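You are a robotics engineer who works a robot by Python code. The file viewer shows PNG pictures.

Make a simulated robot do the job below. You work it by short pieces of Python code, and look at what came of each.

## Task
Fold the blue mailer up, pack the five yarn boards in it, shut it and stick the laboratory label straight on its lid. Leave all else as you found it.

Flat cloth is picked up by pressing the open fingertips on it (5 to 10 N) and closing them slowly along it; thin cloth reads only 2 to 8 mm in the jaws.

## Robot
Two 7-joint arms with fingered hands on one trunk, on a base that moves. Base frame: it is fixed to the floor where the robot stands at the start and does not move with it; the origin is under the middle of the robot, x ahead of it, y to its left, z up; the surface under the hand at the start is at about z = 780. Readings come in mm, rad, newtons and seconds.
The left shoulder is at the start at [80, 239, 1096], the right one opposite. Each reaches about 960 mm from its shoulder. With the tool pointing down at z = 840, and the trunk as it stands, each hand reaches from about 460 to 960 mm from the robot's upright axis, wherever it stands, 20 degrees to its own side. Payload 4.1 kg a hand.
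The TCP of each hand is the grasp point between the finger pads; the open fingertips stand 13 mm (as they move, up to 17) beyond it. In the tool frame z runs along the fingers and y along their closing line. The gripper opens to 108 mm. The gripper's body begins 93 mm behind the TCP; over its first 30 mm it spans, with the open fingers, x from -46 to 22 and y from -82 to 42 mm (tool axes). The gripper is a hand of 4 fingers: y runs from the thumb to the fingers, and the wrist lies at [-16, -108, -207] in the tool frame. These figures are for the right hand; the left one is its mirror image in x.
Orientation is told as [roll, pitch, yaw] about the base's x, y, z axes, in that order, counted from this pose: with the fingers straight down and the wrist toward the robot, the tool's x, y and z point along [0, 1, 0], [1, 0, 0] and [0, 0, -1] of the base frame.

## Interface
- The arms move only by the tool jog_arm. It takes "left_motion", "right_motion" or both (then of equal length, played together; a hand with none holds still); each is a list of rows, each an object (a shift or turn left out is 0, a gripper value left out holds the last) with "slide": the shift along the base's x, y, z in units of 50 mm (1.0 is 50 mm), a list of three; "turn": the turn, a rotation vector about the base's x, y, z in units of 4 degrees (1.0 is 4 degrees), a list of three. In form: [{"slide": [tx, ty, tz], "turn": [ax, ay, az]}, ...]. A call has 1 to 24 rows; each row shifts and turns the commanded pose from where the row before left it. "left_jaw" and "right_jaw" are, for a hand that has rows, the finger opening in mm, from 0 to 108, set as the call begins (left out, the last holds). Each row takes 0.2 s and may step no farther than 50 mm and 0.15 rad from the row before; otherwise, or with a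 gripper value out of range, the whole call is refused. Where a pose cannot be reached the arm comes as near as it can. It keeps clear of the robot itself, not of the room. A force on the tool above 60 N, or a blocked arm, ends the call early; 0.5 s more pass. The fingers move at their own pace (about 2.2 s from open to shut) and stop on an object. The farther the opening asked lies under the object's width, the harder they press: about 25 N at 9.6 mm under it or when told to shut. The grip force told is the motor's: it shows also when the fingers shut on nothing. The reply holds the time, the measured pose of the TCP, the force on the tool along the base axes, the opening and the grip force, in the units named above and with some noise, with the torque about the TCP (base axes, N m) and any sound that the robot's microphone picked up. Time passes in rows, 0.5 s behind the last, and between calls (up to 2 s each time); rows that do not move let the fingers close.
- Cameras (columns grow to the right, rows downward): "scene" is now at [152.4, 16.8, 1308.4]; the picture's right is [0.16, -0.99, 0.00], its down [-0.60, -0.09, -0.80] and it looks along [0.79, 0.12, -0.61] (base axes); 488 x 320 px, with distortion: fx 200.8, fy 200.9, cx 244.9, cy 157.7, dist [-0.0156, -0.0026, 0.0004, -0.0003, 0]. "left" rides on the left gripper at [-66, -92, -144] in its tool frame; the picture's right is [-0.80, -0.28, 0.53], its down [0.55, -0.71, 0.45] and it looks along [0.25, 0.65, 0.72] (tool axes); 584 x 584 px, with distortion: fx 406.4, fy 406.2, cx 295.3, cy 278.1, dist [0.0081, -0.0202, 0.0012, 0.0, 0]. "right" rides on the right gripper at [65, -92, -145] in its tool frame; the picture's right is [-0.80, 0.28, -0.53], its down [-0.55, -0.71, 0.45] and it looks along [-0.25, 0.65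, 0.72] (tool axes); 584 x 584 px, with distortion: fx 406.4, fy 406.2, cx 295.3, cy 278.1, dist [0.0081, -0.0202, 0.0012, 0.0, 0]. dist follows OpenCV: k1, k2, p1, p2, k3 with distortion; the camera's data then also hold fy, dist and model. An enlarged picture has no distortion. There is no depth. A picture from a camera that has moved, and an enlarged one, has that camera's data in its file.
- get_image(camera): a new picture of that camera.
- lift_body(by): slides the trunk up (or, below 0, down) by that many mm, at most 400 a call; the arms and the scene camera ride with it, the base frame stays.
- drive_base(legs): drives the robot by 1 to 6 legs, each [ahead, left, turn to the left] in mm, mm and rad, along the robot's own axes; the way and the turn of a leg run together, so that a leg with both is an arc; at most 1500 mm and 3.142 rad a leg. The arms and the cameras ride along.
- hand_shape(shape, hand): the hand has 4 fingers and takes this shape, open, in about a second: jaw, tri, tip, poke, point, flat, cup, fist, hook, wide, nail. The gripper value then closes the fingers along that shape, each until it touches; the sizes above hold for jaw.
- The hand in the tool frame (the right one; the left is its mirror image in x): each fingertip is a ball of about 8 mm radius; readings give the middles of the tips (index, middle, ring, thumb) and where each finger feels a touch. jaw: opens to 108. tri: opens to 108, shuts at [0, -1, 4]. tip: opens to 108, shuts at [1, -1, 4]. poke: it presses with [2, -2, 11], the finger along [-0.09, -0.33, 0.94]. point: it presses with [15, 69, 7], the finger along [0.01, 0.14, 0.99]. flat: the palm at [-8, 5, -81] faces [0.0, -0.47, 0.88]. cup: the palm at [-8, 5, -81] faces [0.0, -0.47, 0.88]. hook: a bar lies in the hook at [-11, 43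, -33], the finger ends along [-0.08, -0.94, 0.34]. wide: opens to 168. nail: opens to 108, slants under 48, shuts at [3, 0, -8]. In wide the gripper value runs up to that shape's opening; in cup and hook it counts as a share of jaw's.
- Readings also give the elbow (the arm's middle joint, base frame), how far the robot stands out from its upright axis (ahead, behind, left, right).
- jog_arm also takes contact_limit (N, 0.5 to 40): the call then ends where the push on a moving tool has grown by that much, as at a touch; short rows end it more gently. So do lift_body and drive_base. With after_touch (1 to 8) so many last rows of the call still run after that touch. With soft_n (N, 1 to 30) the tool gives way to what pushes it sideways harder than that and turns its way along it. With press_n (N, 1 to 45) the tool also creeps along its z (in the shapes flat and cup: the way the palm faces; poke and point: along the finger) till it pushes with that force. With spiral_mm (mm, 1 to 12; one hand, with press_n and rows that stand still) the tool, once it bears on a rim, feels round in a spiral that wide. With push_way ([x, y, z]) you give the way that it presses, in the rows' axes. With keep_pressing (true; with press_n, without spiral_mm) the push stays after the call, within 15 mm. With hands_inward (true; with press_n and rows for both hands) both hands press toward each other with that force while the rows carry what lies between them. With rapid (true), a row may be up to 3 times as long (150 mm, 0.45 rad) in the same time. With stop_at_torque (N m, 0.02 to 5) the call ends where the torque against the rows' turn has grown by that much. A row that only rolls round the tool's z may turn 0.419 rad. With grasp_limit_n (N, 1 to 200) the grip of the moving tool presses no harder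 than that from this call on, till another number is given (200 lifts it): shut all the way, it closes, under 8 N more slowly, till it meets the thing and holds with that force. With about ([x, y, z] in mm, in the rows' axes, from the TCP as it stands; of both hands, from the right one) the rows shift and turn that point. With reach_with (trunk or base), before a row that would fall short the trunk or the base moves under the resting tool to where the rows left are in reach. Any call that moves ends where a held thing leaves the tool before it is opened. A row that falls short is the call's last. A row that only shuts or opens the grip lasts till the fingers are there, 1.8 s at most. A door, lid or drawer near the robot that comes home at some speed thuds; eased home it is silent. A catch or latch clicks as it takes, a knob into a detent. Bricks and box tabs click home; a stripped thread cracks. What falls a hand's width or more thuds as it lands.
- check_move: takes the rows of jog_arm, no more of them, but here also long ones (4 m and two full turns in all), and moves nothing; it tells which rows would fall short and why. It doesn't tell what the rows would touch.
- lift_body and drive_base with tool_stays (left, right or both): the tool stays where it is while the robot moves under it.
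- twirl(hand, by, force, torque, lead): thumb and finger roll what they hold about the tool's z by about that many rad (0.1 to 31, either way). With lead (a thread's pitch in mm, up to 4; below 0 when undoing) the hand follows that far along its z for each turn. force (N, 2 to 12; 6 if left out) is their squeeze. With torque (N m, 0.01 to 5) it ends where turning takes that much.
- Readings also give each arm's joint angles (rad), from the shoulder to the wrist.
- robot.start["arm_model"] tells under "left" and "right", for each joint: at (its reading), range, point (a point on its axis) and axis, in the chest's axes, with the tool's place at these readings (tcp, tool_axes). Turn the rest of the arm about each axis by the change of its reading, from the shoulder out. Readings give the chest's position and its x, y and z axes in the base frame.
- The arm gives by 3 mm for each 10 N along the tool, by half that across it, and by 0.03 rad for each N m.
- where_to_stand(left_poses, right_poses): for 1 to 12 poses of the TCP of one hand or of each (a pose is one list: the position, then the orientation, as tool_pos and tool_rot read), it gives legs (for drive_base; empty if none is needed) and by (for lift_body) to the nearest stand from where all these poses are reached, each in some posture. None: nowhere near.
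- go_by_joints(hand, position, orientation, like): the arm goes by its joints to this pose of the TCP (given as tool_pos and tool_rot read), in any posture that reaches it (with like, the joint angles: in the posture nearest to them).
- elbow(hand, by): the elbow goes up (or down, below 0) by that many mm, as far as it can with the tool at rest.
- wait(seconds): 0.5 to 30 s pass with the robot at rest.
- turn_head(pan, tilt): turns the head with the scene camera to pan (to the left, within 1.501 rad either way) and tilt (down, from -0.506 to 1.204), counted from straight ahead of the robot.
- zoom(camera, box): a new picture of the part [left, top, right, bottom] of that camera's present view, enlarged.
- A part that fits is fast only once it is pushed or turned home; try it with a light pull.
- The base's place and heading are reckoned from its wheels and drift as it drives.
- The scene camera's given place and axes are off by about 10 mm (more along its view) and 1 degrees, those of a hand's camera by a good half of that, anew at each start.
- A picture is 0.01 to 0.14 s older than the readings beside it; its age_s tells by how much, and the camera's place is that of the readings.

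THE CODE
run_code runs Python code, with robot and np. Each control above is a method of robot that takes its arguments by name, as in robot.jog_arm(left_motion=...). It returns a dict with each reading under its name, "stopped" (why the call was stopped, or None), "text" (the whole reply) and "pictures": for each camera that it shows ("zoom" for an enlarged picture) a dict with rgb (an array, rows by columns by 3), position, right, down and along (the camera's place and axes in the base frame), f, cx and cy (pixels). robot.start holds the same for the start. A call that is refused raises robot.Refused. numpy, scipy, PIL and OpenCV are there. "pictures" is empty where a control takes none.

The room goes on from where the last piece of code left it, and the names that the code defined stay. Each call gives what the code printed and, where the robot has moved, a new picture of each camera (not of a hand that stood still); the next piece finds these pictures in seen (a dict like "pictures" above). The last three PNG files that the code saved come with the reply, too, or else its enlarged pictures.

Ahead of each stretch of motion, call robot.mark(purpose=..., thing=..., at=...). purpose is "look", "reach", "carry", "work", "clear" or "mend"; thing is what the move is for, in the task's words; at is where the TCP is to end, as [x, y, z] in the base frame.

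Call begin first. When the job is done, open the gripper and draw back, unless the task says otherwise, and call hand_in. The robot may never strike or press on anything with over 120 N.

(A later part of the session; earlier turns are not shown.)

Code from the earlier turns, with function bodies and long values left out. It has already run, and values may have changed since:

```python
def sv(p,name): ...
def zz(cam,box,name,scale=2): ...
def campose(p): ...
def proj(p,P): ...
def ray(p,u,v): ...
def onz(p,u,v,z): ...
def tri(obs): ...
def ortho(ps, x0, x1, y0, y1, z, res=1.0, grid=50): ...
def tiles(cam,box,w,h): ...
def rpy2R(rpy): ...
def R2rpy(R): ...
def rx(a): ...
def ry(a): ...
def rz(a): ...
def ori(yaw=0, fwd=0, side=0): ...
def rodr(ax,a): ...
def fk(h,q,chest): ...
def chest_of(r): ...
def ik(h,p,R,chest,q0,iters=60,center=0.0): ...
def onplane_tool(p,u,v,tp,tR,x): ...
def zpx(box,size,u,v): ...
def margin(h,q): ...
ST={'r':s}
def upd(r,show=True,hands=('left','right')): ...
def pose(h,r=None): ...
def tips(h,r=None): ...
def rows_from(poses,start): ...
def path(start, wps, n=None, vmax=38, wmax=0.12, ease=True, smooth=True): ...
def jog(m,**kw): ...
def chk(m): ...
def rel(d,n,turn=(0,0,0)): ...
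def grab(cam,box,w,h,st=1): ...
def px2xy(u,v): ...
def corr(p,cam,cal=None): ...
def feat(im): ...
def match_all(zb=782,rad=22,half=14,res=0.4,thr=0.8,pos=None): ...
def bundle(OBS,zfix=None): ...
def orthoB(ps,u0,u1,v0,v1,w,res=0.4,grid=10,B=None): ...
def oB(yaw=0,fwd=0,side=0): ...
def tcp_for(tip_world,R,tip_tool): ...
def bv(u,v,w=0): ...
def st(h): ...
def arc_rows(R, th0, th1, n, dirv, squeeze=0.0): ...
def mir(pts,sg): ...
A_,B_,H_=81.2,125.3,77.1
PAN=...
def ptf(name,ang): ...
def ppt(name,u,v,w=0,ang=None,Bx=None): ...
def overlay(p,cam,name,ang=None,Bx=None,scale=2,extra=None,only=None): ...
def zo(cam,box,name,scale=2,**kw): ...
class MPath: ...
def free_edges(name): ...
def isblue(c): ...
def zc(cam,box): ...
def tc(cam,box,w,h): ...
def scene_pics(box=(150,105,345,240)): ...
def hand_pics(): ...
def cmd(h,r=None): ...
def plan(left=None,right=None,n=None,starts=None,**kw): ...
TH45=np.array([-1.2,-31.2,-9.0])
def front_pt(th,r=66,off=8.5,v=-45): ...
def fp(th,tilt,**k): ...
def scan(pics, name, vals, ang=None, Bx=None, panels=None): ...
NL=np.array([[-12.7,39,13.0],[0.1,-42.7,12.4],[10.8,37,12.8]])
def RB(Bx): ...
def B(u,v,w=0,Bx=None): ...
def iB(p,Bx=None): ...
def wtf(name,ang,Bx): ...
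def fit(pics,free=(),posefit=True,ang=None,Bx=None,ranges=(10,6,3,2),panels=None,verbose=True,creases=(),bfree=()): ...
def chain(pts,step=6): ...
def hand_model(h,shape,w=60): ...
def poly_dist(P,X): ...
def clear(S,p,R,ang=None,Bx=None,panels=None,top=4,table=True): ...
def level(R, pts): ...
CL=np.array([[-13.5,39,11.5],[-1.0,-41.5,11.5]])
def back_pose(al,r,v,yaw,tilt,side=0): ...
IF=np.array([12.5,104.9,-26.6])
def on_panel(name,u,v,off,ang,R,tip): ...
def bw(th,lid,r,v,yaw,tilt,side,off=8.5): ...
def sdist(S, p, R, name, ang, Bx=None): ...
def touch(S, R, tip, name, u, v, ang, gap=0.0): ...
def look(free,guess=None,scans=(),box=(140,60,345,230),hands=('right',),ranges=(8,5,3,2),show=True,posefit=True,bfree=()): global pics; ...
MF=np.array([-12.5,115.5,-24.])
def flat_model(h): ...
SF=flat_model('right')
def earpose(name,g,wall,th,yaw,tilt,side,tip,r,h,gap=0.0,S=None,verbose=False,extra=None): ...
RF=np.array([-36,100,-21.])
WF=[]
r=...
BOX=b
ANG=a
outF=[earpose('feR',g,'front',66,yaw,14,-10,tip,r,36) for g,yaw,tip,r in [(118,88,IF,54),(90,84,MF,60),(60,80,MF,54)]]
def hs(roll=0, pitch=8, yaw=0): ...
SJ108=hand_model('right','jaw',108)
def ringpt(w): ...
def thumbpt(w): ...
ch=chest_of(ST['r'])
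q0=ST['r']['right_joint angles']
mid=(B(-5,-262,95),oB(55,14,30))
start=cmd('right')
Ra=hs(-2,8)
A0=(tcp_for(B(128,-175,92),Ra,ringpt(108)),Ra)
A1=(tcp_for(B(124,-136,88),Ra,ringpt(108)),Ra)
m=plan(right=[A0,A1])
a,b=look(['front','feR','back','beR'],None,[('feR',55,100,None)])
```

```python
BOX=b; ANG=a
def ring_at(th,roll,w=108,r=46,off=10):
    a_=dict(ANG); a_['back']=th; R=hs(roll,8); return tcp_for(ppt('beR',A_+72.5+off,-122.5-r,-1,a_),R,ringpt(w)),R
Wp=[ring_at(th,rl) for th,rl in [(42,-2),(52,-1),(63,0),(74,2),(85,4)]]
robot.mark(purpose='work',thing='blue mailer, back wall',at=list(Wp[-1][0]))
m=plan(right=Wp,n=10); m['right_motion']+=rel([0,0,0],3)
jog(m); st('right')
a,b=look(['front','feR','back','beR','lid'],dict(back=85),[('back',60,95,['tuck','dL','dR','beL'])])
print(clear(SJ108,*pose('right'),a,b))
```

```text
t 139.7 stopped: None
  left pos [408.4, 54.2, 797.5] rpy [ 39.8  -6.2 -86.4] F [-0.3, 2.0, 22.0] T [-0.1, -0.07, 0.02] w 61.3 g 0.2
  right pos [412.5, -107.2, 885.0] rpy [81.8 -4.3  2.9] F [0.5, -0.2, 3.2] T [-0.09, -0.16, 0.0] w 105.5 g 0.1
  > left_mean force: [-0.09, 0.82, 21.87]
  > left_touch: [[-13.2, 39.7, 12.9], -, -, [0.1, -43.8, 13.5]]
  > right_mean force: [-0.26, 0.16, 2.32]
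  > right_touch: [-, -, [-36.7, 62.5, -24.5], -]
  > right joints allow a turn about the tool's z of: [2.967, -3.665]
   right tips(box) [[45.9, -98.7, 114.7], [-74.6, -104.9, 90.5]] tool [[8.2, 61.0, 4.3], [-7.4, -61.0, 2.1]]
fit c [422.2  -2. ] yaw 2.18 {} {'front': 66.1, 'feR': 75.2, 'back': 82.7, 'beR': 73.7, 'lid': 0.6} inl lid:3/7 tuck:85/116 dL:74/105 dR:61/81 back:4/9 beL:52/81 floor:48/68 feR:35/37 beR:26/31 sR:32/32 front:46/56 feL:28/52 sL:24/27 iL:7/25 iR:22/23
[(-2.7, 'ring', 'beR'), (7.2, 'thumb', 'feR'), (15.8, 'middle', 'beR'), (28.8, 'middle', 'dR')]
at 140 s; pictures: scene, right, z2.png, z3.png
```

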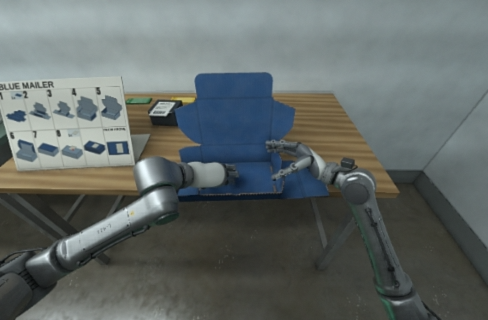

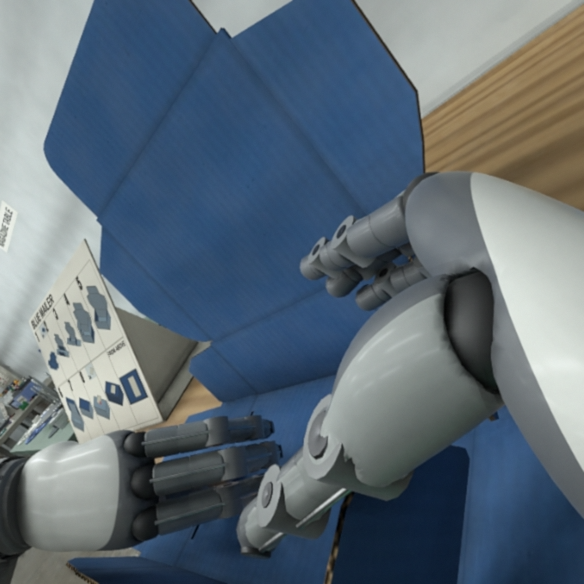

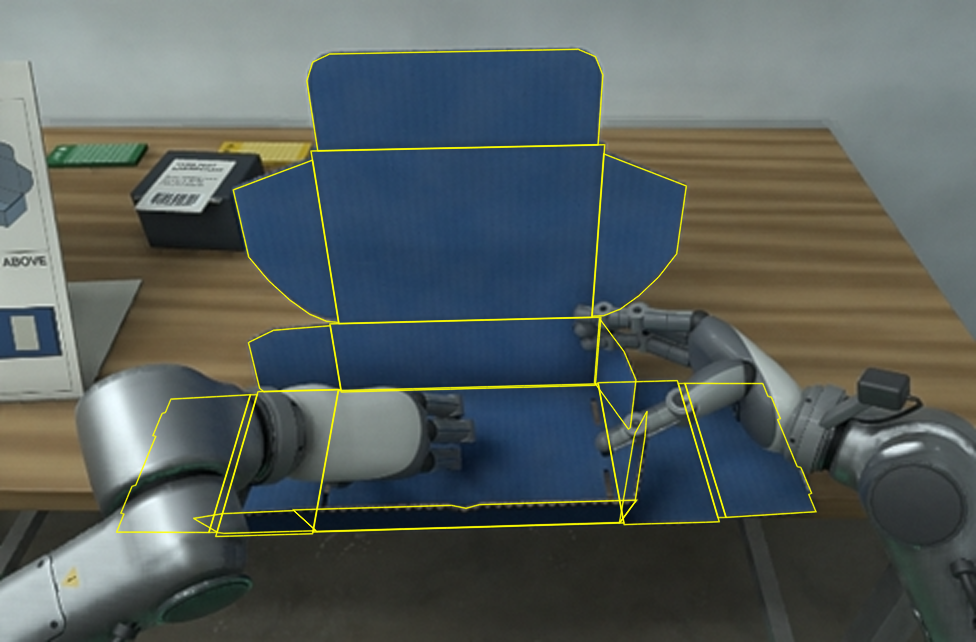

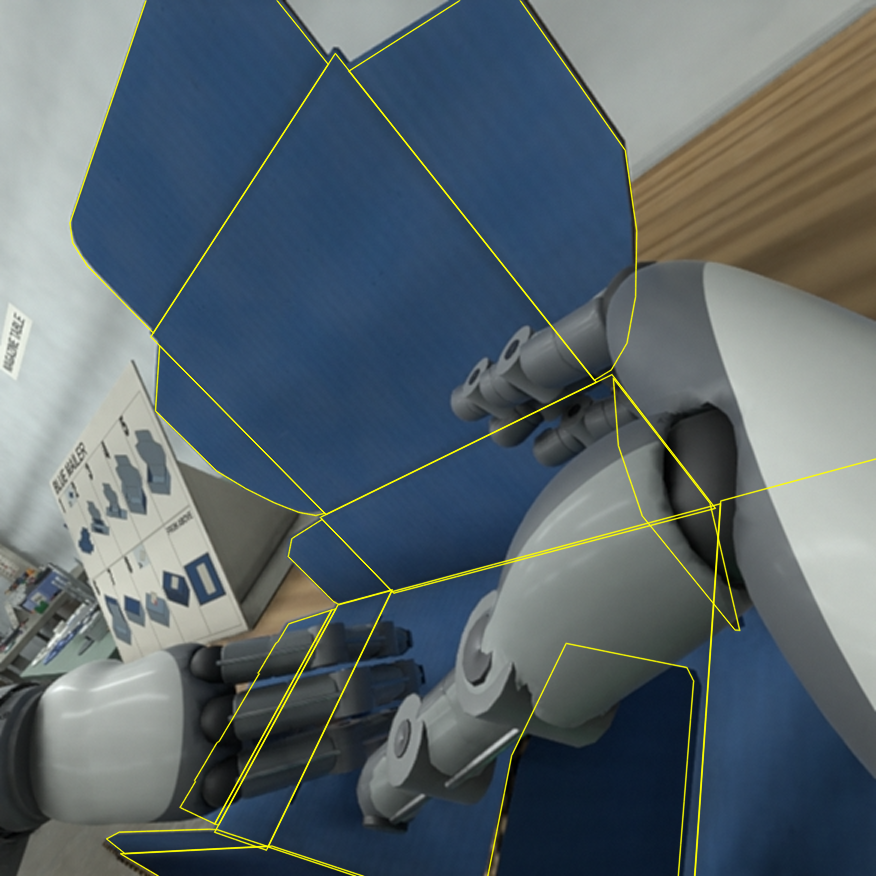

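```python
BOX=b; ANG=a
def ringpt(w): return np.array([-28,np.interp(w,[0,30,60,108],[32,40,48,61]),-26])
def thumbpt(w): return np.array([-1.5,-np.interp(w,[0,30,60,108],[33,40,48,59]),-26])
p,R=pose('right'); G0=iB(p+R@ringpt(108)); print(G0,iB(p+R@thumbpt(108)))
def both_ears(w,G,extra=0.):
    best=None
    for rl in np.arange(0,35,0.25):
        R=hs(rl,8); p=tcp_for(B(*G),R,ringpt(w)); T=iB(p+R@thumbpt(w))
        # front wall angle at which the ear's top edge meets the thumb
        du,dw=T[0]+A_,T[2]+1; rho=np.hypot(du,dw); hh=72.5+9.5-extra
        if rho<=hh: continue
        r=np.sqrt(rho**2-hh**2); th=np.degrees(np.arctan2(r,hh)+np.arctan2(-du,dw)*-1)*0+90-np.degrees(np.arctan2(r,hh)-np.arctan2(du,dw))
        if best is None or abs(r-46)<best[0]: best=(abs(r-46),rl,th,p,R,T)
    return best
Wc=[]
for w,G in [(100,G0),(80,G0+[-1,0,-0.3]),(60,G0+[-2,0,-0.6]),(45,G0+[-3,0,-0.9]),(32,G0+[-4,0,-1.2])]:
    e,rl,th,p,R,T=both_ears(w,G); Wc.append((p,R)); print(w,rl,round(th,1),T)
rows=rows_from([Wc[0],Wc[0]]+path(Wc[0],Wc[1:],n=7,ease=False),cmd('right'))
rows=rows_from([Wc[0]]+path(Wc[0],Wc[1:],n=7,ease=False),cmd('right'))+rel([0,0,0],3)
robot.mark(purpose='work',thing='blue mailer, front wall',at=list(Wc[-1][0]))
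jog({'right_motion':rows},right_jaw=32); st('right')
a,b=look(['front','feR','back','beR','lid'],dict(front=85),[('front',60,95,['front','feL']),('back',60,95,['tuck','dL','dR','beL']),('feR',55,110,None)])
```

```text
[  49.26 -133.75   83.35] [ -72.41 -131.4   100.51]
100 8.5 67.9 [ -69.39 -132.49   92.33]
80 10.0 73.4 [ -60.74 -132.68   90.67]
60 12.25 78.9 [ -52.18 -132.98   88.23]
45 14.5 82.9 [ -45.58 -133.25   86.04]
32 17.25 86.8 [ -40.02 -133.58   83.41]
t 142.4 stopped: None
  left pos [409.0, 54.3, 796.9] rpy [ 39.7  -6.  -86.3] F [1.3, 0.7, 20.2] T [-0.08, -0.07, 0.09] w 60.0 g 0.0
  right pos [424.1, -109.3, 876.4] rpy [ 81.5 -17.2   4.5] F [0.4, 0.2, 4.9] T [-0.2, 0.03, 0.04] w 32.4 g 0.0
  > left_mean force: [0.25, 0.76, 21.65]
  > left_touch: [[-12.9, 39.9, 12.3], -, -, [0.1, -43.0, 12.1]]
  > right_mean force: [0.44, -0.56, 3.35]
  > right_touch: [-, -, [-36.5, 39.4, -21.1], [-7.5, -42.1, -33.3]]
  > right joints allow a turn about the tool's z of: [3.316, -3.316]
   right tips(box) [[17.5, -100.0, 108.7], [-25.2, -105.5, 86.3]] tool [[8.9, 23.4, 5.2], [-0.3, -24.2, 2.8]]
fit c [422.5  -2. ] yaw 2.15 {} {'front': 74.7, 'feR': 68.5, 'back': 85.4, 'beR': 76.4, 'lid': 0.3} inl lid:3/8 tuck:99/124 dL:77/106 dR:60/88 back:7/9 beL:60/79 floor:35/49 beR:23/40 sR:34/34 front:40/48 feL:15/17 sL:17/26 iR:20/21 iL:18/22 feR:17/17
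at 142 s; pictures: scene, right, z2.png, z3.png
```

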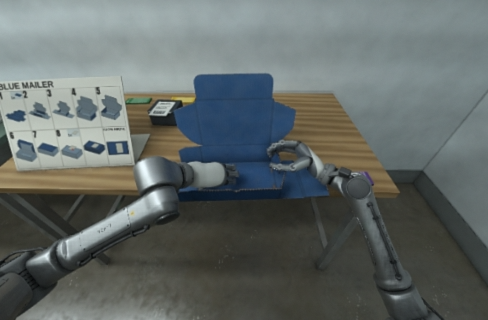

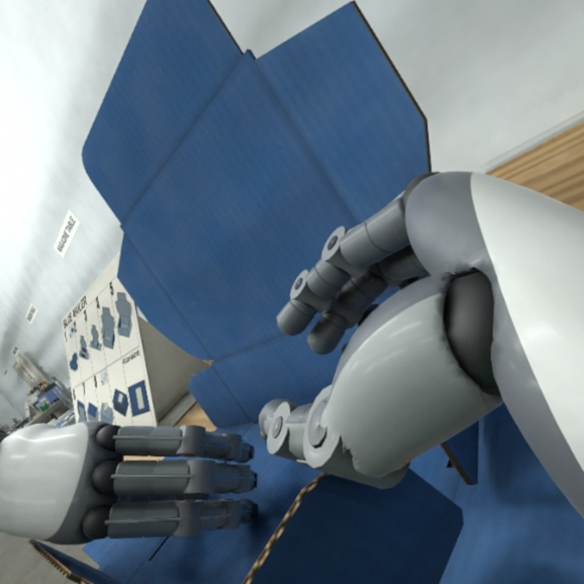

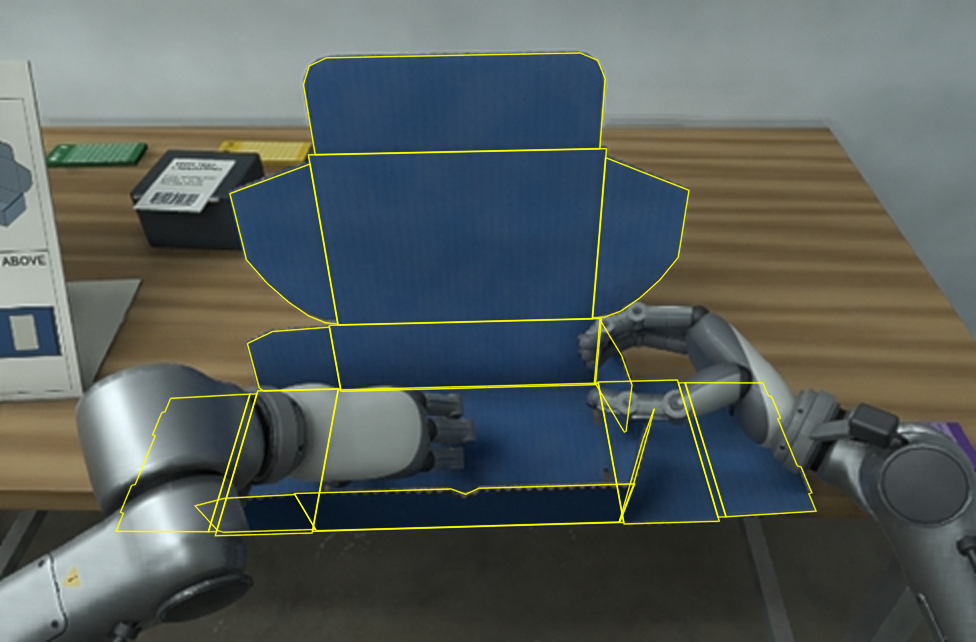

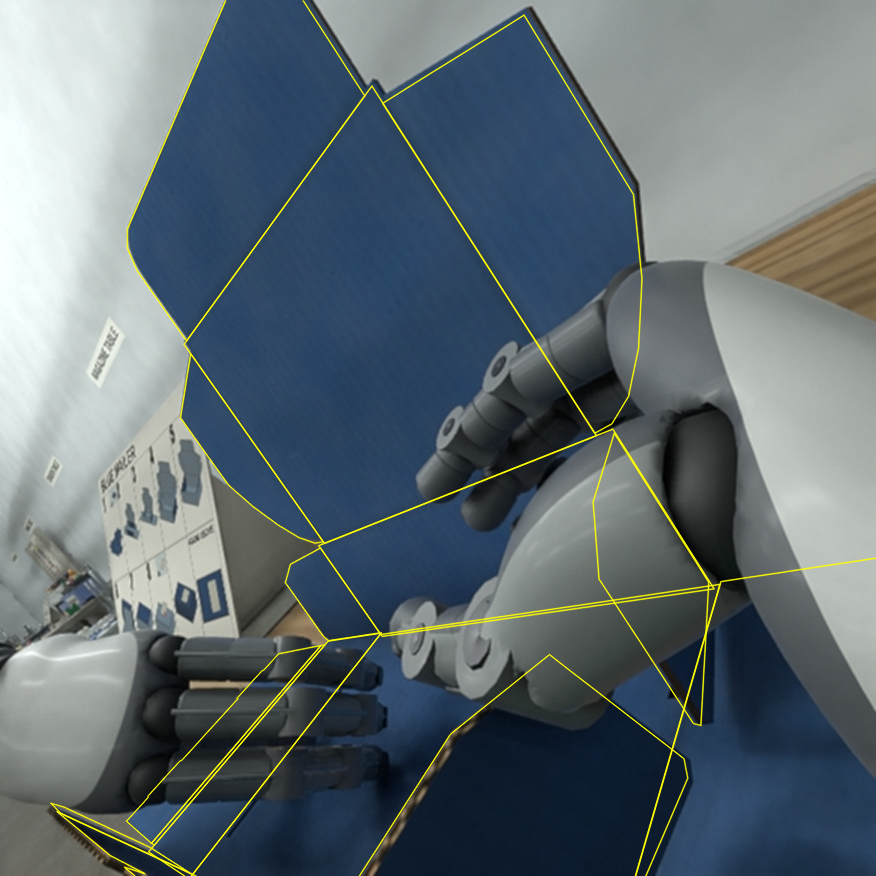

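```python
BOX=b; ANG=a
p,R=pose('right'); Tc=iB(p+R@np.array([-7.5,-42.1,-33.3])); Gc=iB(p+R@np.array([-36.5,39.4,-21.1])); print(Tc,Gc)
def rot_about(P,u0,deg):
    d=P[[0,2]]-[u0,-1]; t=np.radians(deg); d=np.array([d[0]*np.cos(t)+d[1]*np.sin(t),-d[0]*np.sin(t)+d[1]*np.cos(t)]); return np.array([u0+d[0],P[1],-1+d[1]])
Tt=rot_about(Tc,-A_,13.5); Gt=rot_about(Gc,A_,-1.0); print(Tt,Gt)
Tl=np.array([-7,-35,-33.]); Gl=np.array([-36.5,30,-21.])
rl=min(np.arange(10,45,0.1),key=lambda r_:abs(((Gl-Tl)@hs(r_,8).T)[2]-(Gt-Tt)[2])); R2=hs(rl,8)
p2=tcp_for(B(*Gt),R2,Gl); print(rl,iB(p2+R2@Tl),p2-p)
S2=hand_model('right','jaw',2); print(clear(S2,p2,R2,dict(ANG,front=88),top=6))
jog({'right_motion':rows_from(path(cmd('right'),[(p2,R2)],n=4,ease=False),cmd('right'))+rel([0,0,0],3)},right_jaw=3); st('right')
a,b=look(['front','feR','back','beR','lid'],dict(front=85),[('front',60,95,['front','feL']),('back',60,95,['tuck','dL','dR','beL']),('feR',55,110,None)])
```

```text
[ -40.45 -142.93   79.29] [  46.03 -131.57   74.25]
[ -22.83 -142.93   67.56] [  44.72 -131.57   73.62]
30.699999999999925 [ -26.23 -144.54   67.55] [ 2.74 -1.16 -7.49]
[(-7.7, 'thumb', 'feR'), (-2.4, 'ring', 'beR'), (11.8, 'palm', 'table'), (13.0, 'palm', 'iR'), (15.3, 'middle', 'beR'), (22.7, 'ring', 'dR')]
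t 144.3 stopped: stopped in row 7 (right hand): the held thing left the tool; the commanded pose is now the measured one
  left pos [408.5, 54.2, 797.3] rpy [ 39.7  -6.1 -86.3] F [0.0, 1.9, 20.7] T [-0.12, -0.09, -0.01] w 60.1 g 0.0
  right pos [430.0, -112.2, 869.9] rpy [ 80.4 -30.    7.4] F [3.8, -0.2, 5.4] T [-0.25, 0.03, 0.15] w 1.5 g 0.0
  > left_mean force: [0.05, 0.52, 21.54]
  > left_touch: [[-13.4, 40.6, 12.6], -, -, [0.0, -43.0, 12.1]]
  > right_mean force: [-0.31, 0.14, 1.71]
  > right_touch: [-, -, [-36.7, 25.3, -21.4], [-0.6, -34.5, -36.8]]
  > right joints allow a turn about the tool's z of: [2.793, -2.967]
  > stopped in row 7 (right hand): the held thing left the tool; the commanded pose is now the measured one
   right tips(box) [[6.0, -103.2, 99.1], [-3.7, -107.9, 84.3]] tool [[9.3, 8.6, 5.4], [1.1, -7.6, 3.0]]
fit c [422.6  -1.9] yaw 2.1 {} {'front': 74.7, 'feR': 67.4, 'back': 87.2, 'beR': 74.2, 'lid': 0.0} inl lid:5/7 tuck:118/126 dL:68/107 dR:61/89 back:4/9 beL:61/76 floor:54/65 beR:40/48 sR:34/34 front:41/48 feL:14/17 sL:18/20 iL:18/21 iR:21/22 feR:23/25
at 144 s; pictures: scene, right, z2.png, z3.png
```

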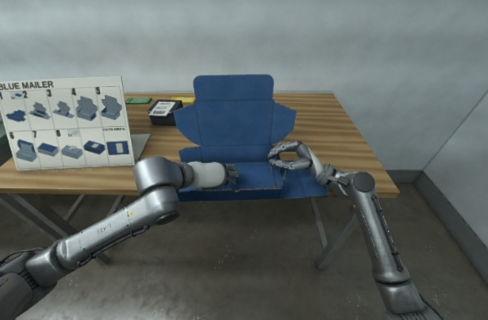

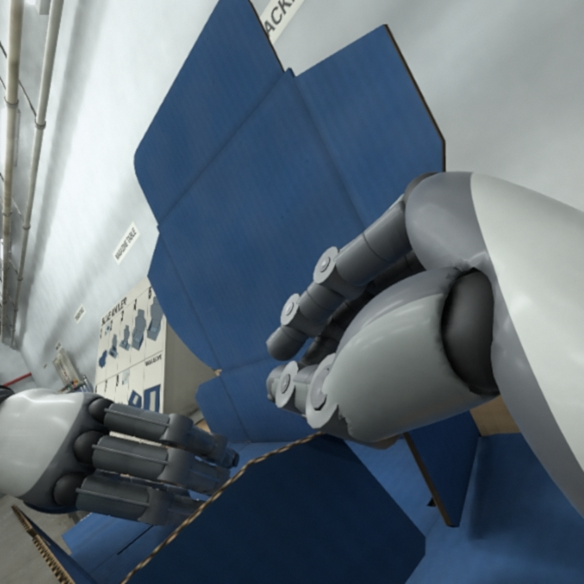

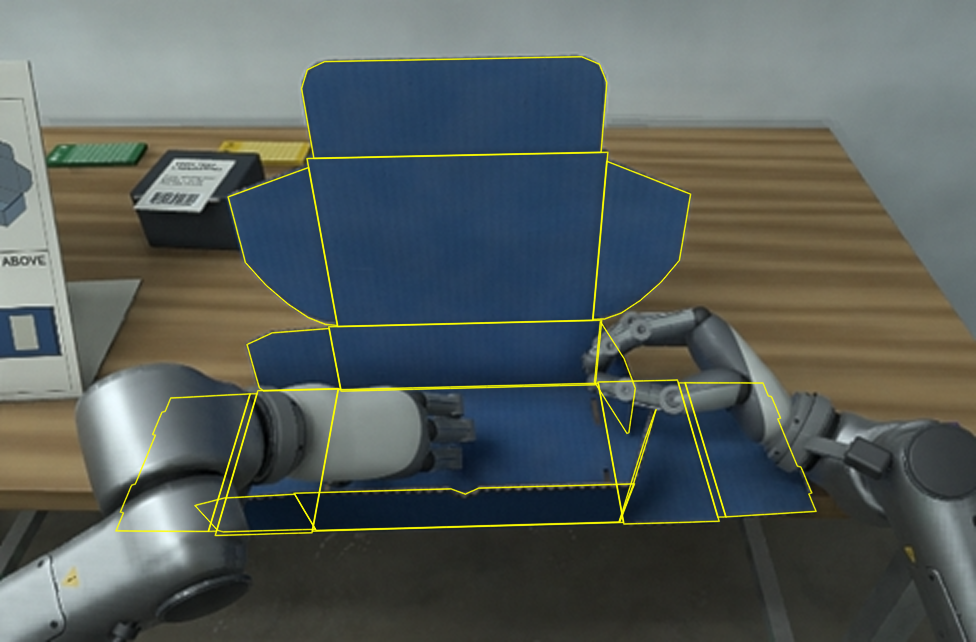

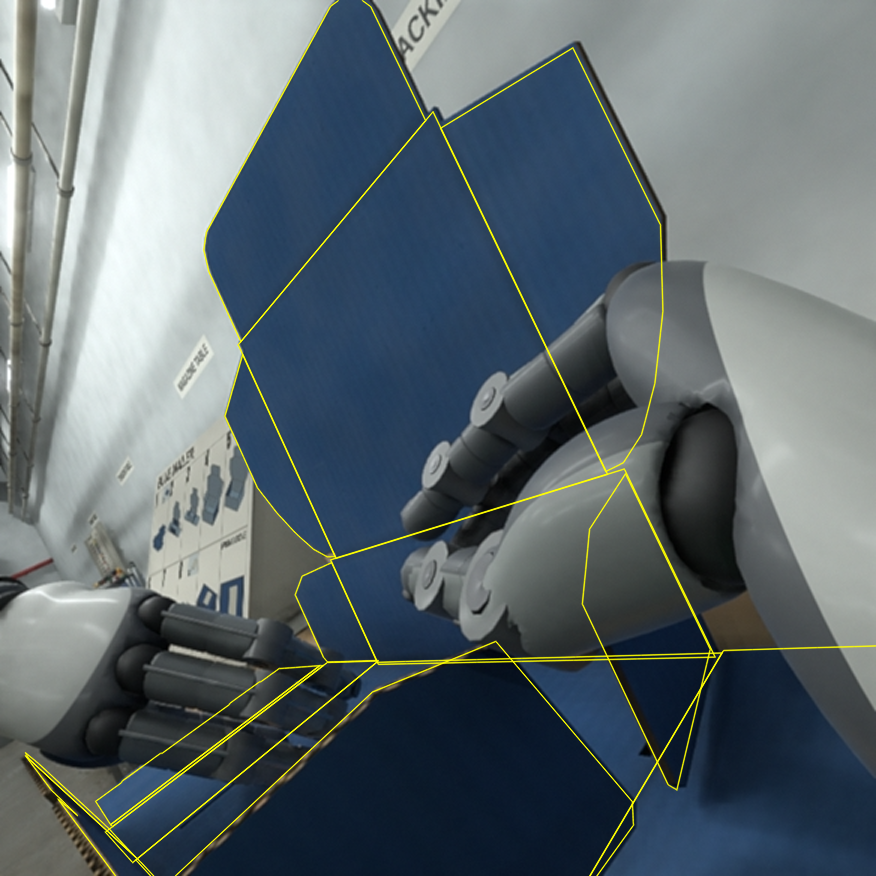

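```python
BOX=b; ANG=a
def Gl(w): return np.array([-36.6,np.interp(w,[2,32,70,108],[26,39.4,51,62.5]),-21.5])
def Tl(w): return np.array([np.interp(w,[2,32,70,108],[-4,-7.5,-10,-12]),-np.interp(w,[2,32,70,108],[34.5,42,50.5,59]),-32])
p,R=pose('right'); Gc=iB(p+R@Gl(2)); print(Gc)
def pose_for(w,G,Tw):
    rl=min(np.arange(-5,45,0.1),key=lambda r_:abs(((Gl(w)-Tl(w))@hs(r_,8).T)[2]-(G[2]-Tw))); R2=hs(rl,8); p2=tcp_for(B(*G),R2,Gl(w))
    return (p2,R2),rl,iB(p2+R2@Tl(w))
G=Gc+[0,1.5,0.3]
seq=[]
for w,Tw in [(8,80),(18,85),(28,87),(38,87),(48,86.5),(58,85),(58,82),(58,80)]:
    q,rl,T=pose_for(w,G,Tw); seq.append(q); print(w,round(rl,1),T)
robot.mark(purpose='mend',thing='blue mailer, front wall',at=list(seq[-1][0]))
jog({'right_motion':rows_from(seq,pose('right'))+rel([0,0,0],3)},right_jaw=58); st('right')
p,R=pose('right'); r=ST['r']; print([None if t is None or isinstance(t,str) else iB(p+R@np.array(t,float)).round(1).tolist() for t in r['right_touch']])
a,b=look(['front','feR','back','beR','lid'],None,[('front',60,95,['front','feL']),('back',60,95,['tuck','dL','dR','beL']),('feR',55,110,None)])
```

```text
[  44.53 -134.04   72.47]
8 21.6 [ -27.35 -142.12   80.03]
18 15.2 [ -32.67 -141.42   85.  ]
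28 11.8 [ -38.47 -141.14   86.98]
38 10.4 [ -43.83 -141.13   87.08]
48 9.8 [ -48.79 -141.22   86.46]
58 9.8 [ -53.89 -141.43   84.92]
58 11.5 [ -54.17 -141.84   82.03]
58 12.7 [ -54.31 -142.13   79.98]
Traceback (most recent call last):
  File "code67", line 14, in <module>
    jog({'right_motion':rows_from(seq,pose('right'))+rel([0,0,0],3)},right_jaw=58); st('right')
    ~~~^^^^^^^^^^^^^^^^^^^^^^^^^^^^^^^^^^^^^^^^^^^^^^^^^^^^^^^^^^^^^^^^^^^^^^^^^^^
  File "code13", line 55, in jog
    def jog(m,**kw): return upd(robot.jog_arm(**m,**kw))
                                ~~~~~~~~~~~~~^^^^^^^^^^
Refused: row 1 steps farther than a row can; nothing moved
at 144 s; pictures: scene
```

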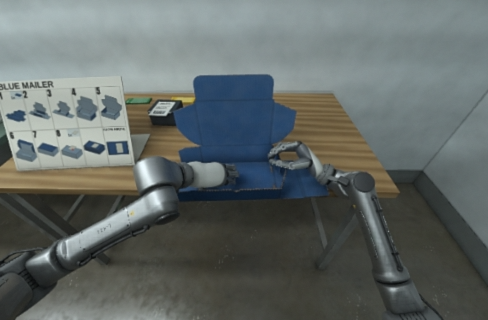

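```python
seq=[pose_for(w,G,Tw)[0] for w,Tw in [(8,78.3),(18,84.5),(28,87),(38,87),(48,86.5),(58,85),(58,82),(58,80)]]
jog({'right_motion':rows_from(seq,pose('right'))+rel([0,0,0],3)},right_jaw=58); st('right')
def touches(h):
    p,R=pose(h); t=ST['r'].get(h+'_touch') or []
    out=[iB(p+R@np.array(x,float)).round(1).tolist() if isinstance(x,(list,tuple)) else None for x in t]; print('  touches(box)',h,out); return out
touches('right')
a,b=look(['front','feR','back','beR','lid'],None,[('front',60,95,['front','feL']),('back',60,95,['tuck','dL','dR','beL']),('feR',55,110,None)])
```

```text
t 146.7 stopped: None
  left pos [408.6, 54.0, 797.1] rpy [ 39.8  -6.1 -86.4] F [1.0, 0.2, 20.9] T [-0.05, -0.07, -0.05] w 59.6 g 0.1
  right pos [416.0, -108.2, 876.8] rpy [ 81.3 -12.7   3.9] F [0.3, -0.7, 3.8] T [-0.12, -0.03, 0.05] w 59.0 g 0.1
  > left_mean force: [-0.01, 0.54, 21.43]
  > left_touch: [[-12.6, 39.4, 12.6], -, -, [0.2, -43.0, 11.6]]
  > right_mean force: [1.42, -0.82, 3.37]
  > right_touch: [-, -, [-36.4, 47.9, -24.5], [-10.1, -47.9, -53.7]]
  > right joints allow a turn about the tool's z of: [3.142, -3.491]
   right tips(box) [[22.9, -99.5, 109.6], [-46.2, -104.5, 81.8]] tool [[8.1, 36.0, 4.2], [-4.1, -37.6, 3.2]]
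  touches(box) right [None, None, [44.3, -134.0, 73.5], [-55.1, -162.0, 82.2]]
fit c [422.9  -1.8] yaw 1.94 {} {'front': 60.4, 'feR': 55.3, 'back': 85.9, 'beR': 71.8, 'lid': 0.0} inl lid:2/7 tuck:101/121 dL:61/105 dR:57/87 back:7/12 beL:63/84 floor:49/61 feR:16/32 beR:25/35 sR:32/32 iR:22/24 front:46/56 feL:34/52 sL:16/27 iL:14/21
at 147 s; pictures: scene, right, z2.png, z3.png
```

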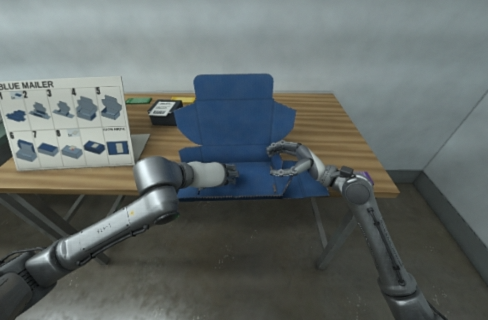

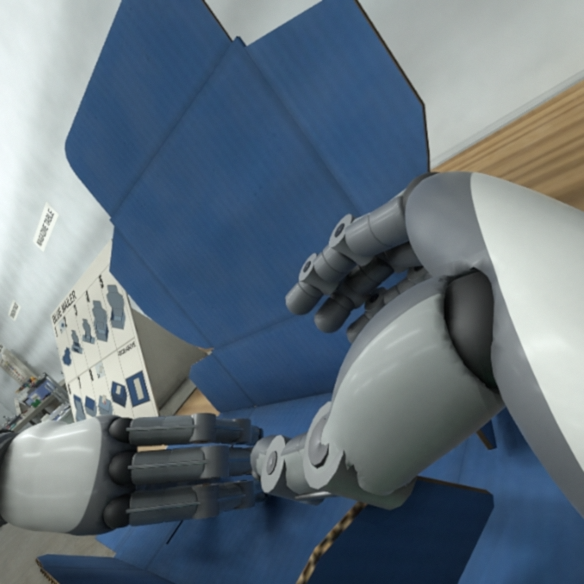

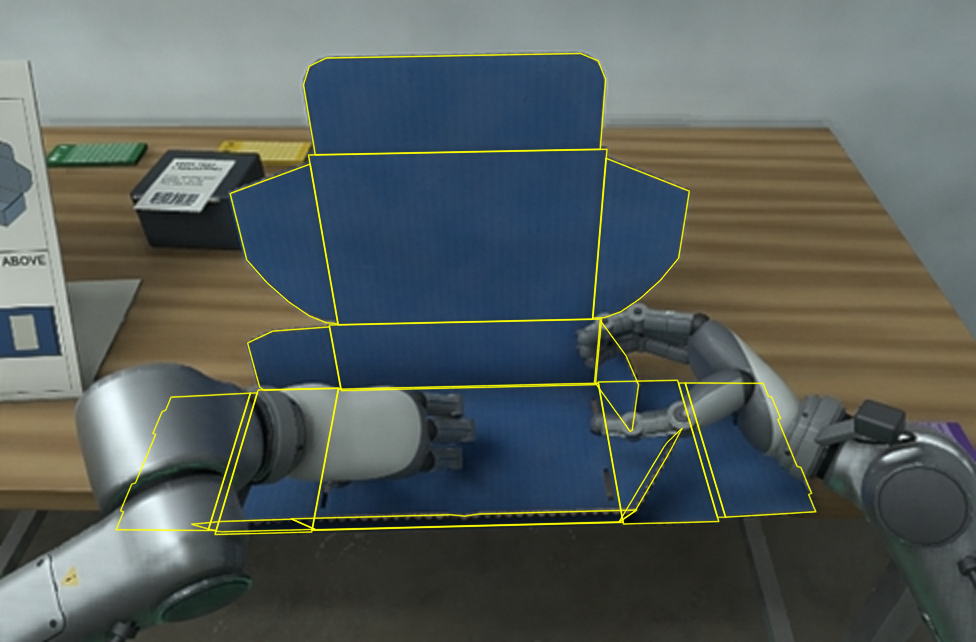

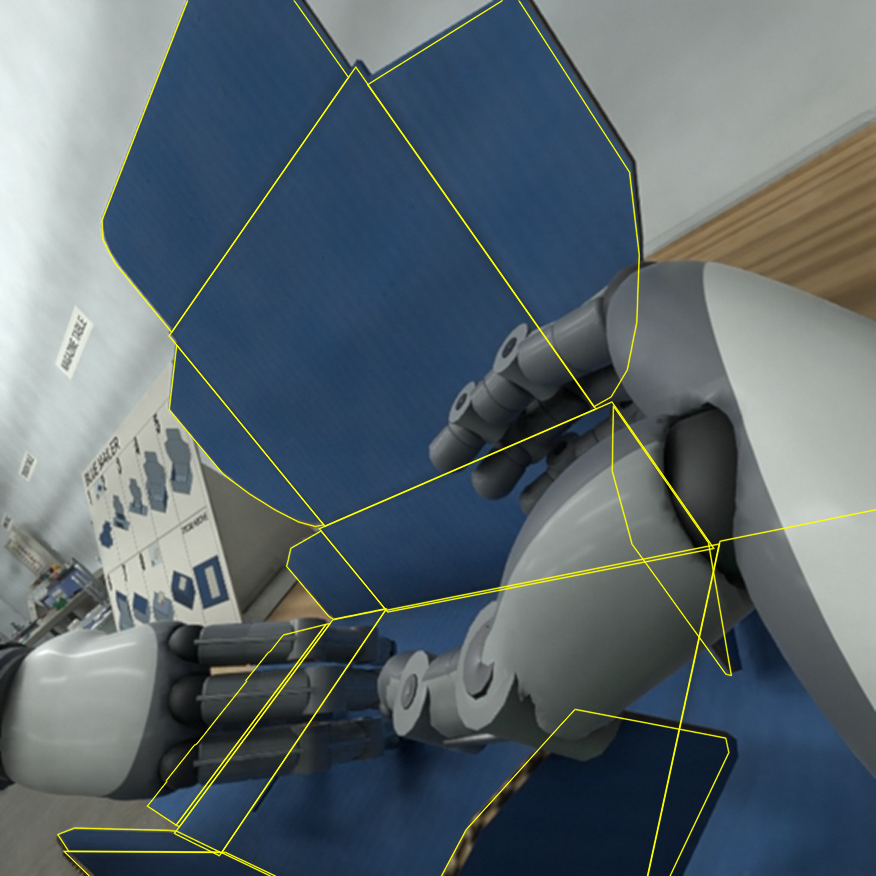

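```python
BOX=b; ANG=a
p,R=pose('right'); Gc=iB(p+R@Gl(58))
ex=[]
for th,rl,dv,dw in [(82,4,0,1),(72,-2,0,2),(60,-4,0,3),(54,-4,-15,14),(54,-4,-50,28)]:
    Gx=rot_about(Gc,A_,86-th)+[0,dv,dw]; Rx=hs(rl,8); ex.append((tcp_for(B(*Gx),Rx,Gl(50)),Rx))
TJ=np.array([-0.5,-22.8,2.9])   # thumb tip, jaw at 30
SJ30=hand_model('right','jaw',30)
Rk=oB(65,45)
H0=(tcp_for(B(-80,-300,35),Rk,TJ),Rk); H1=(tcp_for(B(-84,-297,-13),Rk,TJ),Rk); H2=(tcp_for(B(-70,-268,-12.5),Rk,TJ),Rk)
a_=dict(ANG,back=57)
print([clear(SJ30,p,R,a_,top=1)[0] for p,R in path(ex[-1],[H0,H1,H2],n=14)])
robot.mark(purpose='clear',thing='blue mailer, walls',at=list(ex[-1][0]))
m=plan(right=ex,n=8); jog(m,right_jaw=50)
robot.mark(purpose='reach',thing='blue mailer, right side wall',at=list(H1[0]))
m=plan(right=[H0,H1]); print(len(m['right_motion'])); chk(m); jog(m,right_jaw=30); st('right')
a,b=look(['front','feR','back','beR','lid'],dict(back=57),[('front',50,95,['front','feL']),('back',40,95,['tuck','dL','dR','beL']),('feR',45,110,None)])
```

```text
[(31.5, 'ring', 'beR'), (50.5, 'ring', 'beR'), (71.0, 'ring', 'beR'), (74.1, 'thumb', 'feR'), (81.2, 'thumb', 'feR'), (90.1, 'thumb', 'feR'), (90.0, 'thumb', 'iR'), (78.1, 'thumb', 'iR'), (65.2, 'thumb', 'iR'), (51.7, 'thumb', 'iR'), (37.4, 'thumb', 'iR'), (10.0, 'thumb', 'iR'), (4.6, 'thumb', 'iR'), (-0.9, 'thumb', 'iR')]
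t 148.8 stopped: None
  left pos [408.6, 54.1, 797.1] rpy [ 39.8  -6.1 -86.4] F [0.2, 1.4, 21.7] T [-0.05, -0.09, -0.05] w 59.5 g 0.2
  right pos [474.4, -155.8, 927.5] rpy [82.   3.7  1.3] F [0.8, -0.2, 0.1] T [-0.02, 0.03, -0.02] w 48.7 g 0.1
  > left_touch: [[-12.9, 40.4, 13.8], -, -, [0.3, -42.6, 12.6]]
  > right joints allow a turn about the tool's z of: [2.793, -3.491]
18
every row is in reach
right fingertips at the last pose, as now bent (base frame): [[356.0, -261.0, 808.0], [373.0, -268.0, 807.0], [389.0, -277.0, 811.0], [348.0, -308.0, 762.0]]
t 152.9 stopped: None
  left pos [408.3, 54.0, 797.4] rpy [ 39.8  -6.1 -86.4] F [-1.0, 2.2, 21.5] T [-0.22, -0.03, -0.1] w 59.4 g 0.1
  right pos [354.7, -286.8, 788.9] rpy [  0.4 -45.1  66.9] F [-1.3, -0.4, 0.3] T [-0.04, -0.01, 0.0] w 31.3 g 0.2
  > left_touch: [[-13.4, 40.6, 12.5], -, -, [-0.3, -42.3, 13.2]]
  > right joints allow a turn about the tool's z of: [2.269, -2.793]
   right tips(box) [[-76.6, -261.8, 20.7], [-83.7, -296.5, -13.1]] tool [[7.6, 23.6, 3.8], [-0.6, -24.6, 3.2]]
fit c [422.4  -1.8] yaw 2.12 {} {'front': 60.5, 'feR': 58.1, 'back': 56.2, 'beR': 72.2, 'lid': -0.4} inl lid:4/6 tuck:92/92 dL:79/85 dR:60/62 floor:64/76 back:6/9 beL:35/47 sL:18/27 feR:77/80 beR:57/58 sR:51/51 iR:94/94 front:70/92 feL:42/55 iL:0/1
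at 153 s; pictures: scene, right, z2.png, z3.png
```

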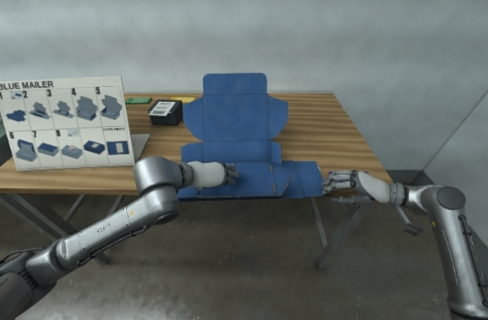

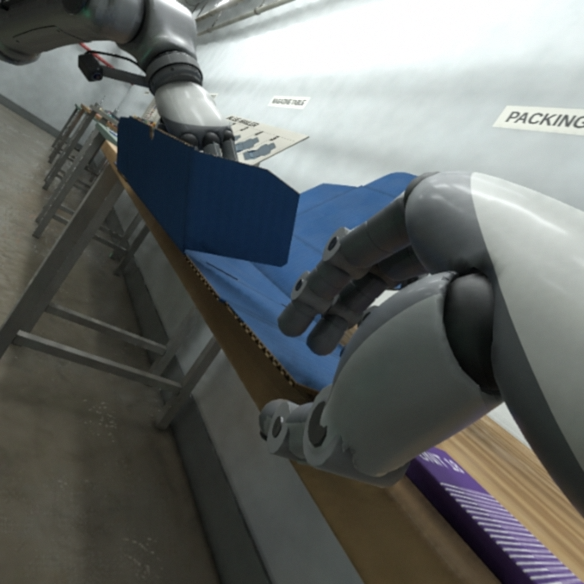

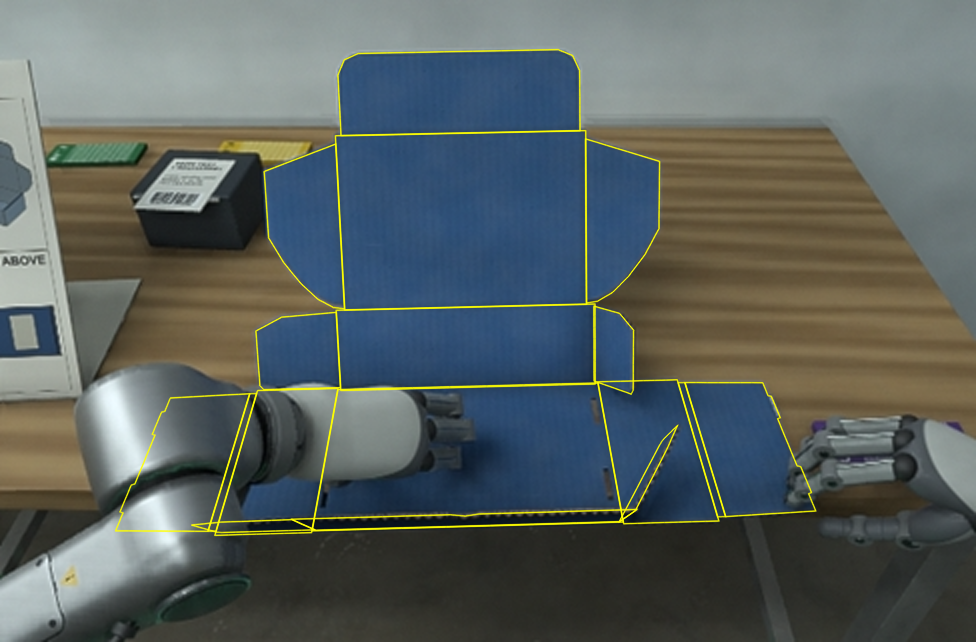

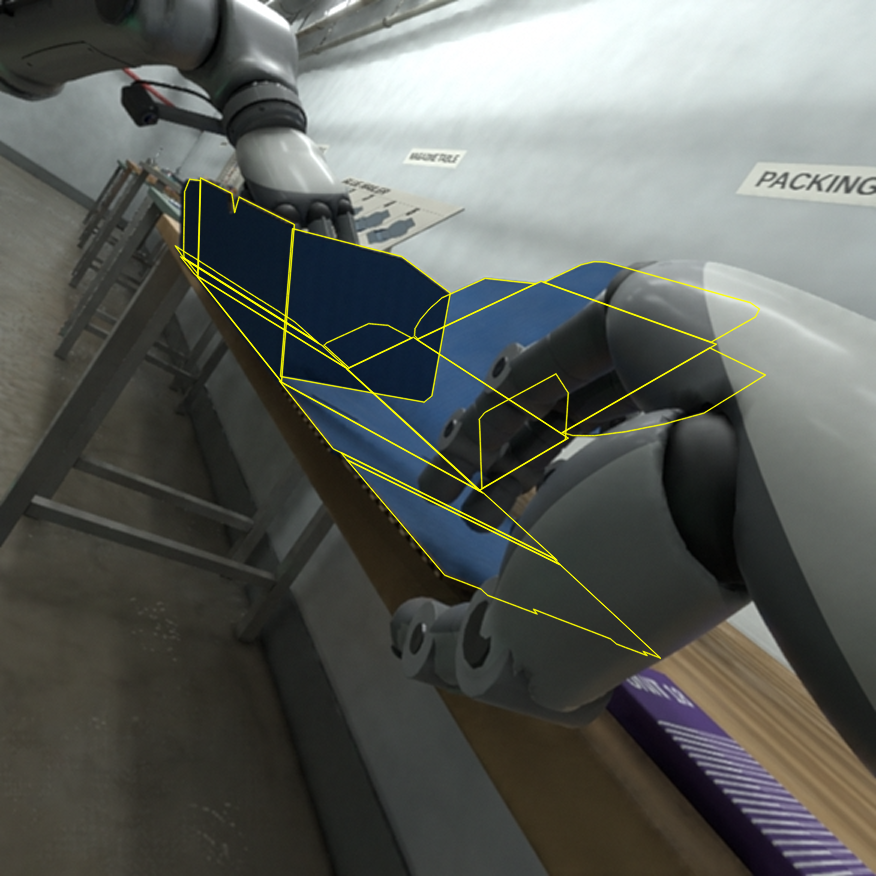

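```python
BOX=b; ANG=a
print(BOX); print(ANG)
print({k:v for k,v in PAN.items()})
print(TJ,TH45,CL,NL,IF,MF,RF)
print(pose('left'),pose('right'),cmd('right'))
print(ST['r'].keys())
```

```text
sv (p, name)
zz (cam, box, name, scale=2)
campose (p)
proj (p, P)
ray (p, u, v)
onz (p, u, v, z)
tri (obs)
ortho (ps, x0, x1, y0, y1, z, res=1.0, grid=50)
tiles (cam, box, w, h)
rpy2R (rpy)
R2rpy (R)
rx (a)
ry (a)
rz (a)
ori (yaw=0, fwd=0, side=0)
rodr (ax, a)
fk (h, q, chest)
chest_of (r)
ik (h, p, R, chest, q0, iters=60, center=0.0)
onplane_tool (p, u, v, tp, tR, x)
zpx (box, size, u, v)
tips (h, r=None)
margin (h, q)
upd (r, show=True, hands=('left', 'right'))
pose (h, r=None)
rows_from (poses, start)
path (start, wps, n=None, vmax=38, wmax=0.12, ease=True, smooth=True)
jog (m, **kw)
chk (m)
rel (d, n, turn=(0, 0, 0))
grab (cam, box, w, h, st=1)
px2xy (u, v)
corr (p, cam, cal=None)
feat (im)
match_all (zb=782, rad=22, half=14, res=0.4, thr=0.8, pos=None)
bundle (OBS, zfix=None)
orthoB (ps, u0, u1, v0, v1, w, res=0.4, grid=10, B=None)
B (u, v, w=0, Bx=None)
iB (p, Bx=None)
oB (yaw=0, fwd=0, side=0)
tcp_for (tip_world, R, tip_tool)
bv (u, v, w=0)
st (h)
arc_rows (R, th0, th1, n, dirv, squeeze=0.0)
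mir (pts, sg)
ptf (name, ang)
ppt (name, u, v, w=0, ang=None, Bx=None)
overlay (p, cam, name, ang=None, Bx=None, scale=2, extra=None, only=None)
zo (cam, box, name, scale=2, **kw)
free_edges (name)
wtf (name, ang, Bx)
isblue (c)
fit (pics, free=(), posefit=True, ang=None, Bx=None, ranges=(10, 6, 3, 2), panels=None, verbose=True, creases=(), bfree=())
zc (cam, box)
tc (cam, box, w, h)
scene_pics (box=(150, 105, 345, 240))
hand_pics ()
cmd (h, r=None)
front_pt (th, r=66, off=8.5, v=-45)
fp (th, tilt, **k)
scan (pics, name, vals, ang=None, Bx=None, panels=None)
RB (Bx)
chain (pts, step=6)
hand_model (h, shape, w=60)
poly_dist (P, X)
clear (S, p, R, ang=None, Bx=None, panels=None, top=4, table=True)
level (R, pts)
back_pose (al, r, v, yaw, tilt, side=0)
flat_model (h)
on_panel (name, u, v, off, ang, R, tip)
bw (th, lid, r, v, yaw, tilt, side, off=8.5)
sdist (S, p, R, name, ang, Bx=None)
touch (S, R, tip, name, u, v, ang, gap=0.0)
look (free, guess=None, scans=(), box=(140, 60, 345, 230), hands=('right',), ranges=(8, 5, 3, 2), show=True, posefit=True, bfree=())
earpose (name, g, wall, th, yaw, tilt, side, tip, r, h, gap=0.0, S=None, verbose=False, extra=None)
hs (roll=0, pitch=8, yaw=0)
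ringpt (w)
thumbpt (w)
ring_at (th, roll, w=108, r=46, off=10)
both_ears (w, G, extra=0.0)
rot_about (P, u0, deg)
Tl (w)
Gl (w)
pose_for (w, G, Tw)
touches (h)
{'c': array([422.43,  -1.78]), 'yaw': np.float64(2.1161616267586947), 'z': 782.3}
{'floor': 0.0, 'front': np.float64(60.482648726014716), 'back': np.float64(56.233345348657586), 'lid': np.float64(-0.41482081241075713), 'tuck': 0.0, 'feL': 0.0, 'beL': 0.0, 'sL': 0.0, 'rL': 0.0, 'iL': 0.0, 'dL': 0.0, 'feR': np.float64(58.1043765489041), 'beR': np.float64(72.23198719031461), 'sR': 0.0, 'rR': 0.0, 'iR': 0.0, 'dR': np.float64(10.648285297075283)}
{'floor': (None, None, [(-81.2, -125.3), (81.2, -125.3), (81.2, 125.3), (-81.2, 125.3)]), 'front': ('floor', ((-81.2, 0), (0, 1)), [(-81.2, -122.5), (-158.3, -122.5), (-158.3, -10), (-148, 0), (-158.3, 10), (-158.3, 122.5), (-81.2, 122.5)]), 'back': ('floor', ((81.2, 0), (0, -1)), [(81.2, -122.5), (158.3, -122.5), (158.3, 122.5), (81.2, 122.5)]), 'lid': ('back', ((158.3, 0), (0, -1)), [(158.3, -114.5), (317.3, -114.5), (317.3, 114.5), (158.3, 114.5)]), 'tuck': ('lid', ((317.3, 0), (0, -1)), [(317.3, -109.3), (370, -109.3), (383, -103), (388.3, -90), (388.3, 90), (383, 103), (370, 109.3), (317.3, 109.3)]), 'feL': ('front', ((0, 122.5), (1, 0)), [(-84, 122.5), (-84, 196), (-88, 199.3), (-140.5, 199.3), (-153, 174), (-156.3, 122.5)]), 'beL': ('back', ((0, 122.5), (1, 0)), [(84, 122.5), (84, 196), (88, 199.3), (140.5, 199.3), (153, 174), (156.3, 122.5)]), 'sL': ('floor', ((0, 125.3), (1, 0)), [(-82.8, 125.3), (-82.8, 202.5), (82.8, 202.5), (82.8, 125.3)]), 'rL': ('sL', ((0, 202.5), (1, 0)), [(-78.7, 202.5), (-78.7, 209), (78.7, 209), (78.7, 202.5)]), 'iL': ('rL', ((0, 209), (1, 0)), [(-78.7, 209), (-75.7, 283.7), (-58, 283.7), (-57, 286.5), (-29, 286.5), (-28, 283.7), (28, 283.7),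 (29, 286.5), (57, 286.5), (58, 283.7), (75.7, 283.7), (78.7, 209)]), 'dL': ('lid', ((0, 114.5), (1, 0)), [(159.5, 114.5), (161, 125), (169, 139), (184, 154), (204, 169), (227, 181.3), (287, 181.3), (310, 114.5)]), 'feR': ('front', ((0, -122.5), (-1, 0)), [(-84, -122.5), (-84, -196), (-88, -199.3), (-140.5, -199.3), (-153, -174), (-156.3, -122.5)]), 'beR': ('back', ((0, -122.5), (-1, 0)), [(84, -122.5), (84, -196), (88, -199.3), (140.5, -199.3), (153, -174), (156.3, -122.5)]), 'sR': ('floor', ((0, -125.3), (-1, 0)), [(-82.8, -125.3), (-82.8, -202.5), (82.8, -202.5), (82.8, -125.3)]), 'rR': ('sR', ((0, -202.5), (-1, 0)), [(-78.7, -202.5), (-78.7, -209), (78.7, -209), (78.7, -202.5)]), 'iR': ('rR', ((0, -209), (-1, 0)), [(-78.7, -209), (-75.7, -283.7), (-58, -283.7), (-57, -286.5), (-29, -286.5), (-28, -283.7), (28, -283.7), (29, -286.5), (57, -286.5), (58, -283.7), (75.7, -283.7), (78.7, -209)]), 'dR': ('lid', ((0, -114.5), (-1, 0)), [(159.5, -114.5), (161, -125), (169, -139), (184, -154), (204, -169), (227, -181.3), (287, -181.3), (310, -114.5)])}
[ -0.5 -22.8   2.9] [ -1.2 -31.2  -9. ] [[-13.5  39.   11.5]
 [ -1.  -41.5  11.5]] [[-12.7  39.   13. ]
 [  0.1 -42.7  12.4]
 [ 10.8  37.   12.8]] [ 12.5 104.9 -26.6] [-12.5 115.5 -24. ] [-36. 100. -21.]
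(array([408.3,  54. , 797.4]), array([[ 0.76,  0.06,  0.64],
       [ 0.12, -0.99, -0.04],
       [ 0.64,  0.11, -0.76]])) (array([ 354.7, -286.8,  788.9]), array([[-0.92,  0.28,  0.27],
       [ 0.39,  0.65,  0.65],
       [ 0.  ,  0.71, -0.71]])) (array([ 354.7, -286.8,  788.9]), array([[-0.92,  0.28,  0.27],
       [ 0.39,  0.65,  0.65],
       [ 0.  ,  0.71, -0.71]]))
dict_keys(['stopped', 'text', 'clock', 'left_tool_pos', 'left_tool_rot', 'left_ft_force', 'left_still pressing with', 'left_ft_torque', 'left_width', 'left_grasp_force', 'left_shape', 'left_fingertips', 'left_touch', 'left_joint angles', 'left_elbow', 'right_tool_pos', 'right_tool_rot', 'right_ft_force', 'right_ft_torque', 'right_width', 'right_grasp_force', 'right_shape', 'right_fingertips', 'right_joint angles', 'right_elbow', "right joints allow a turn about the tool's z of", 'trunk travel left (down, up)', 'robot x, y, heading', 'stands out', 'chest position', 'chest axes', 'head pan, tilt', 'pictures'])
at 153 s; pictures: none, as the robot has not moved
```

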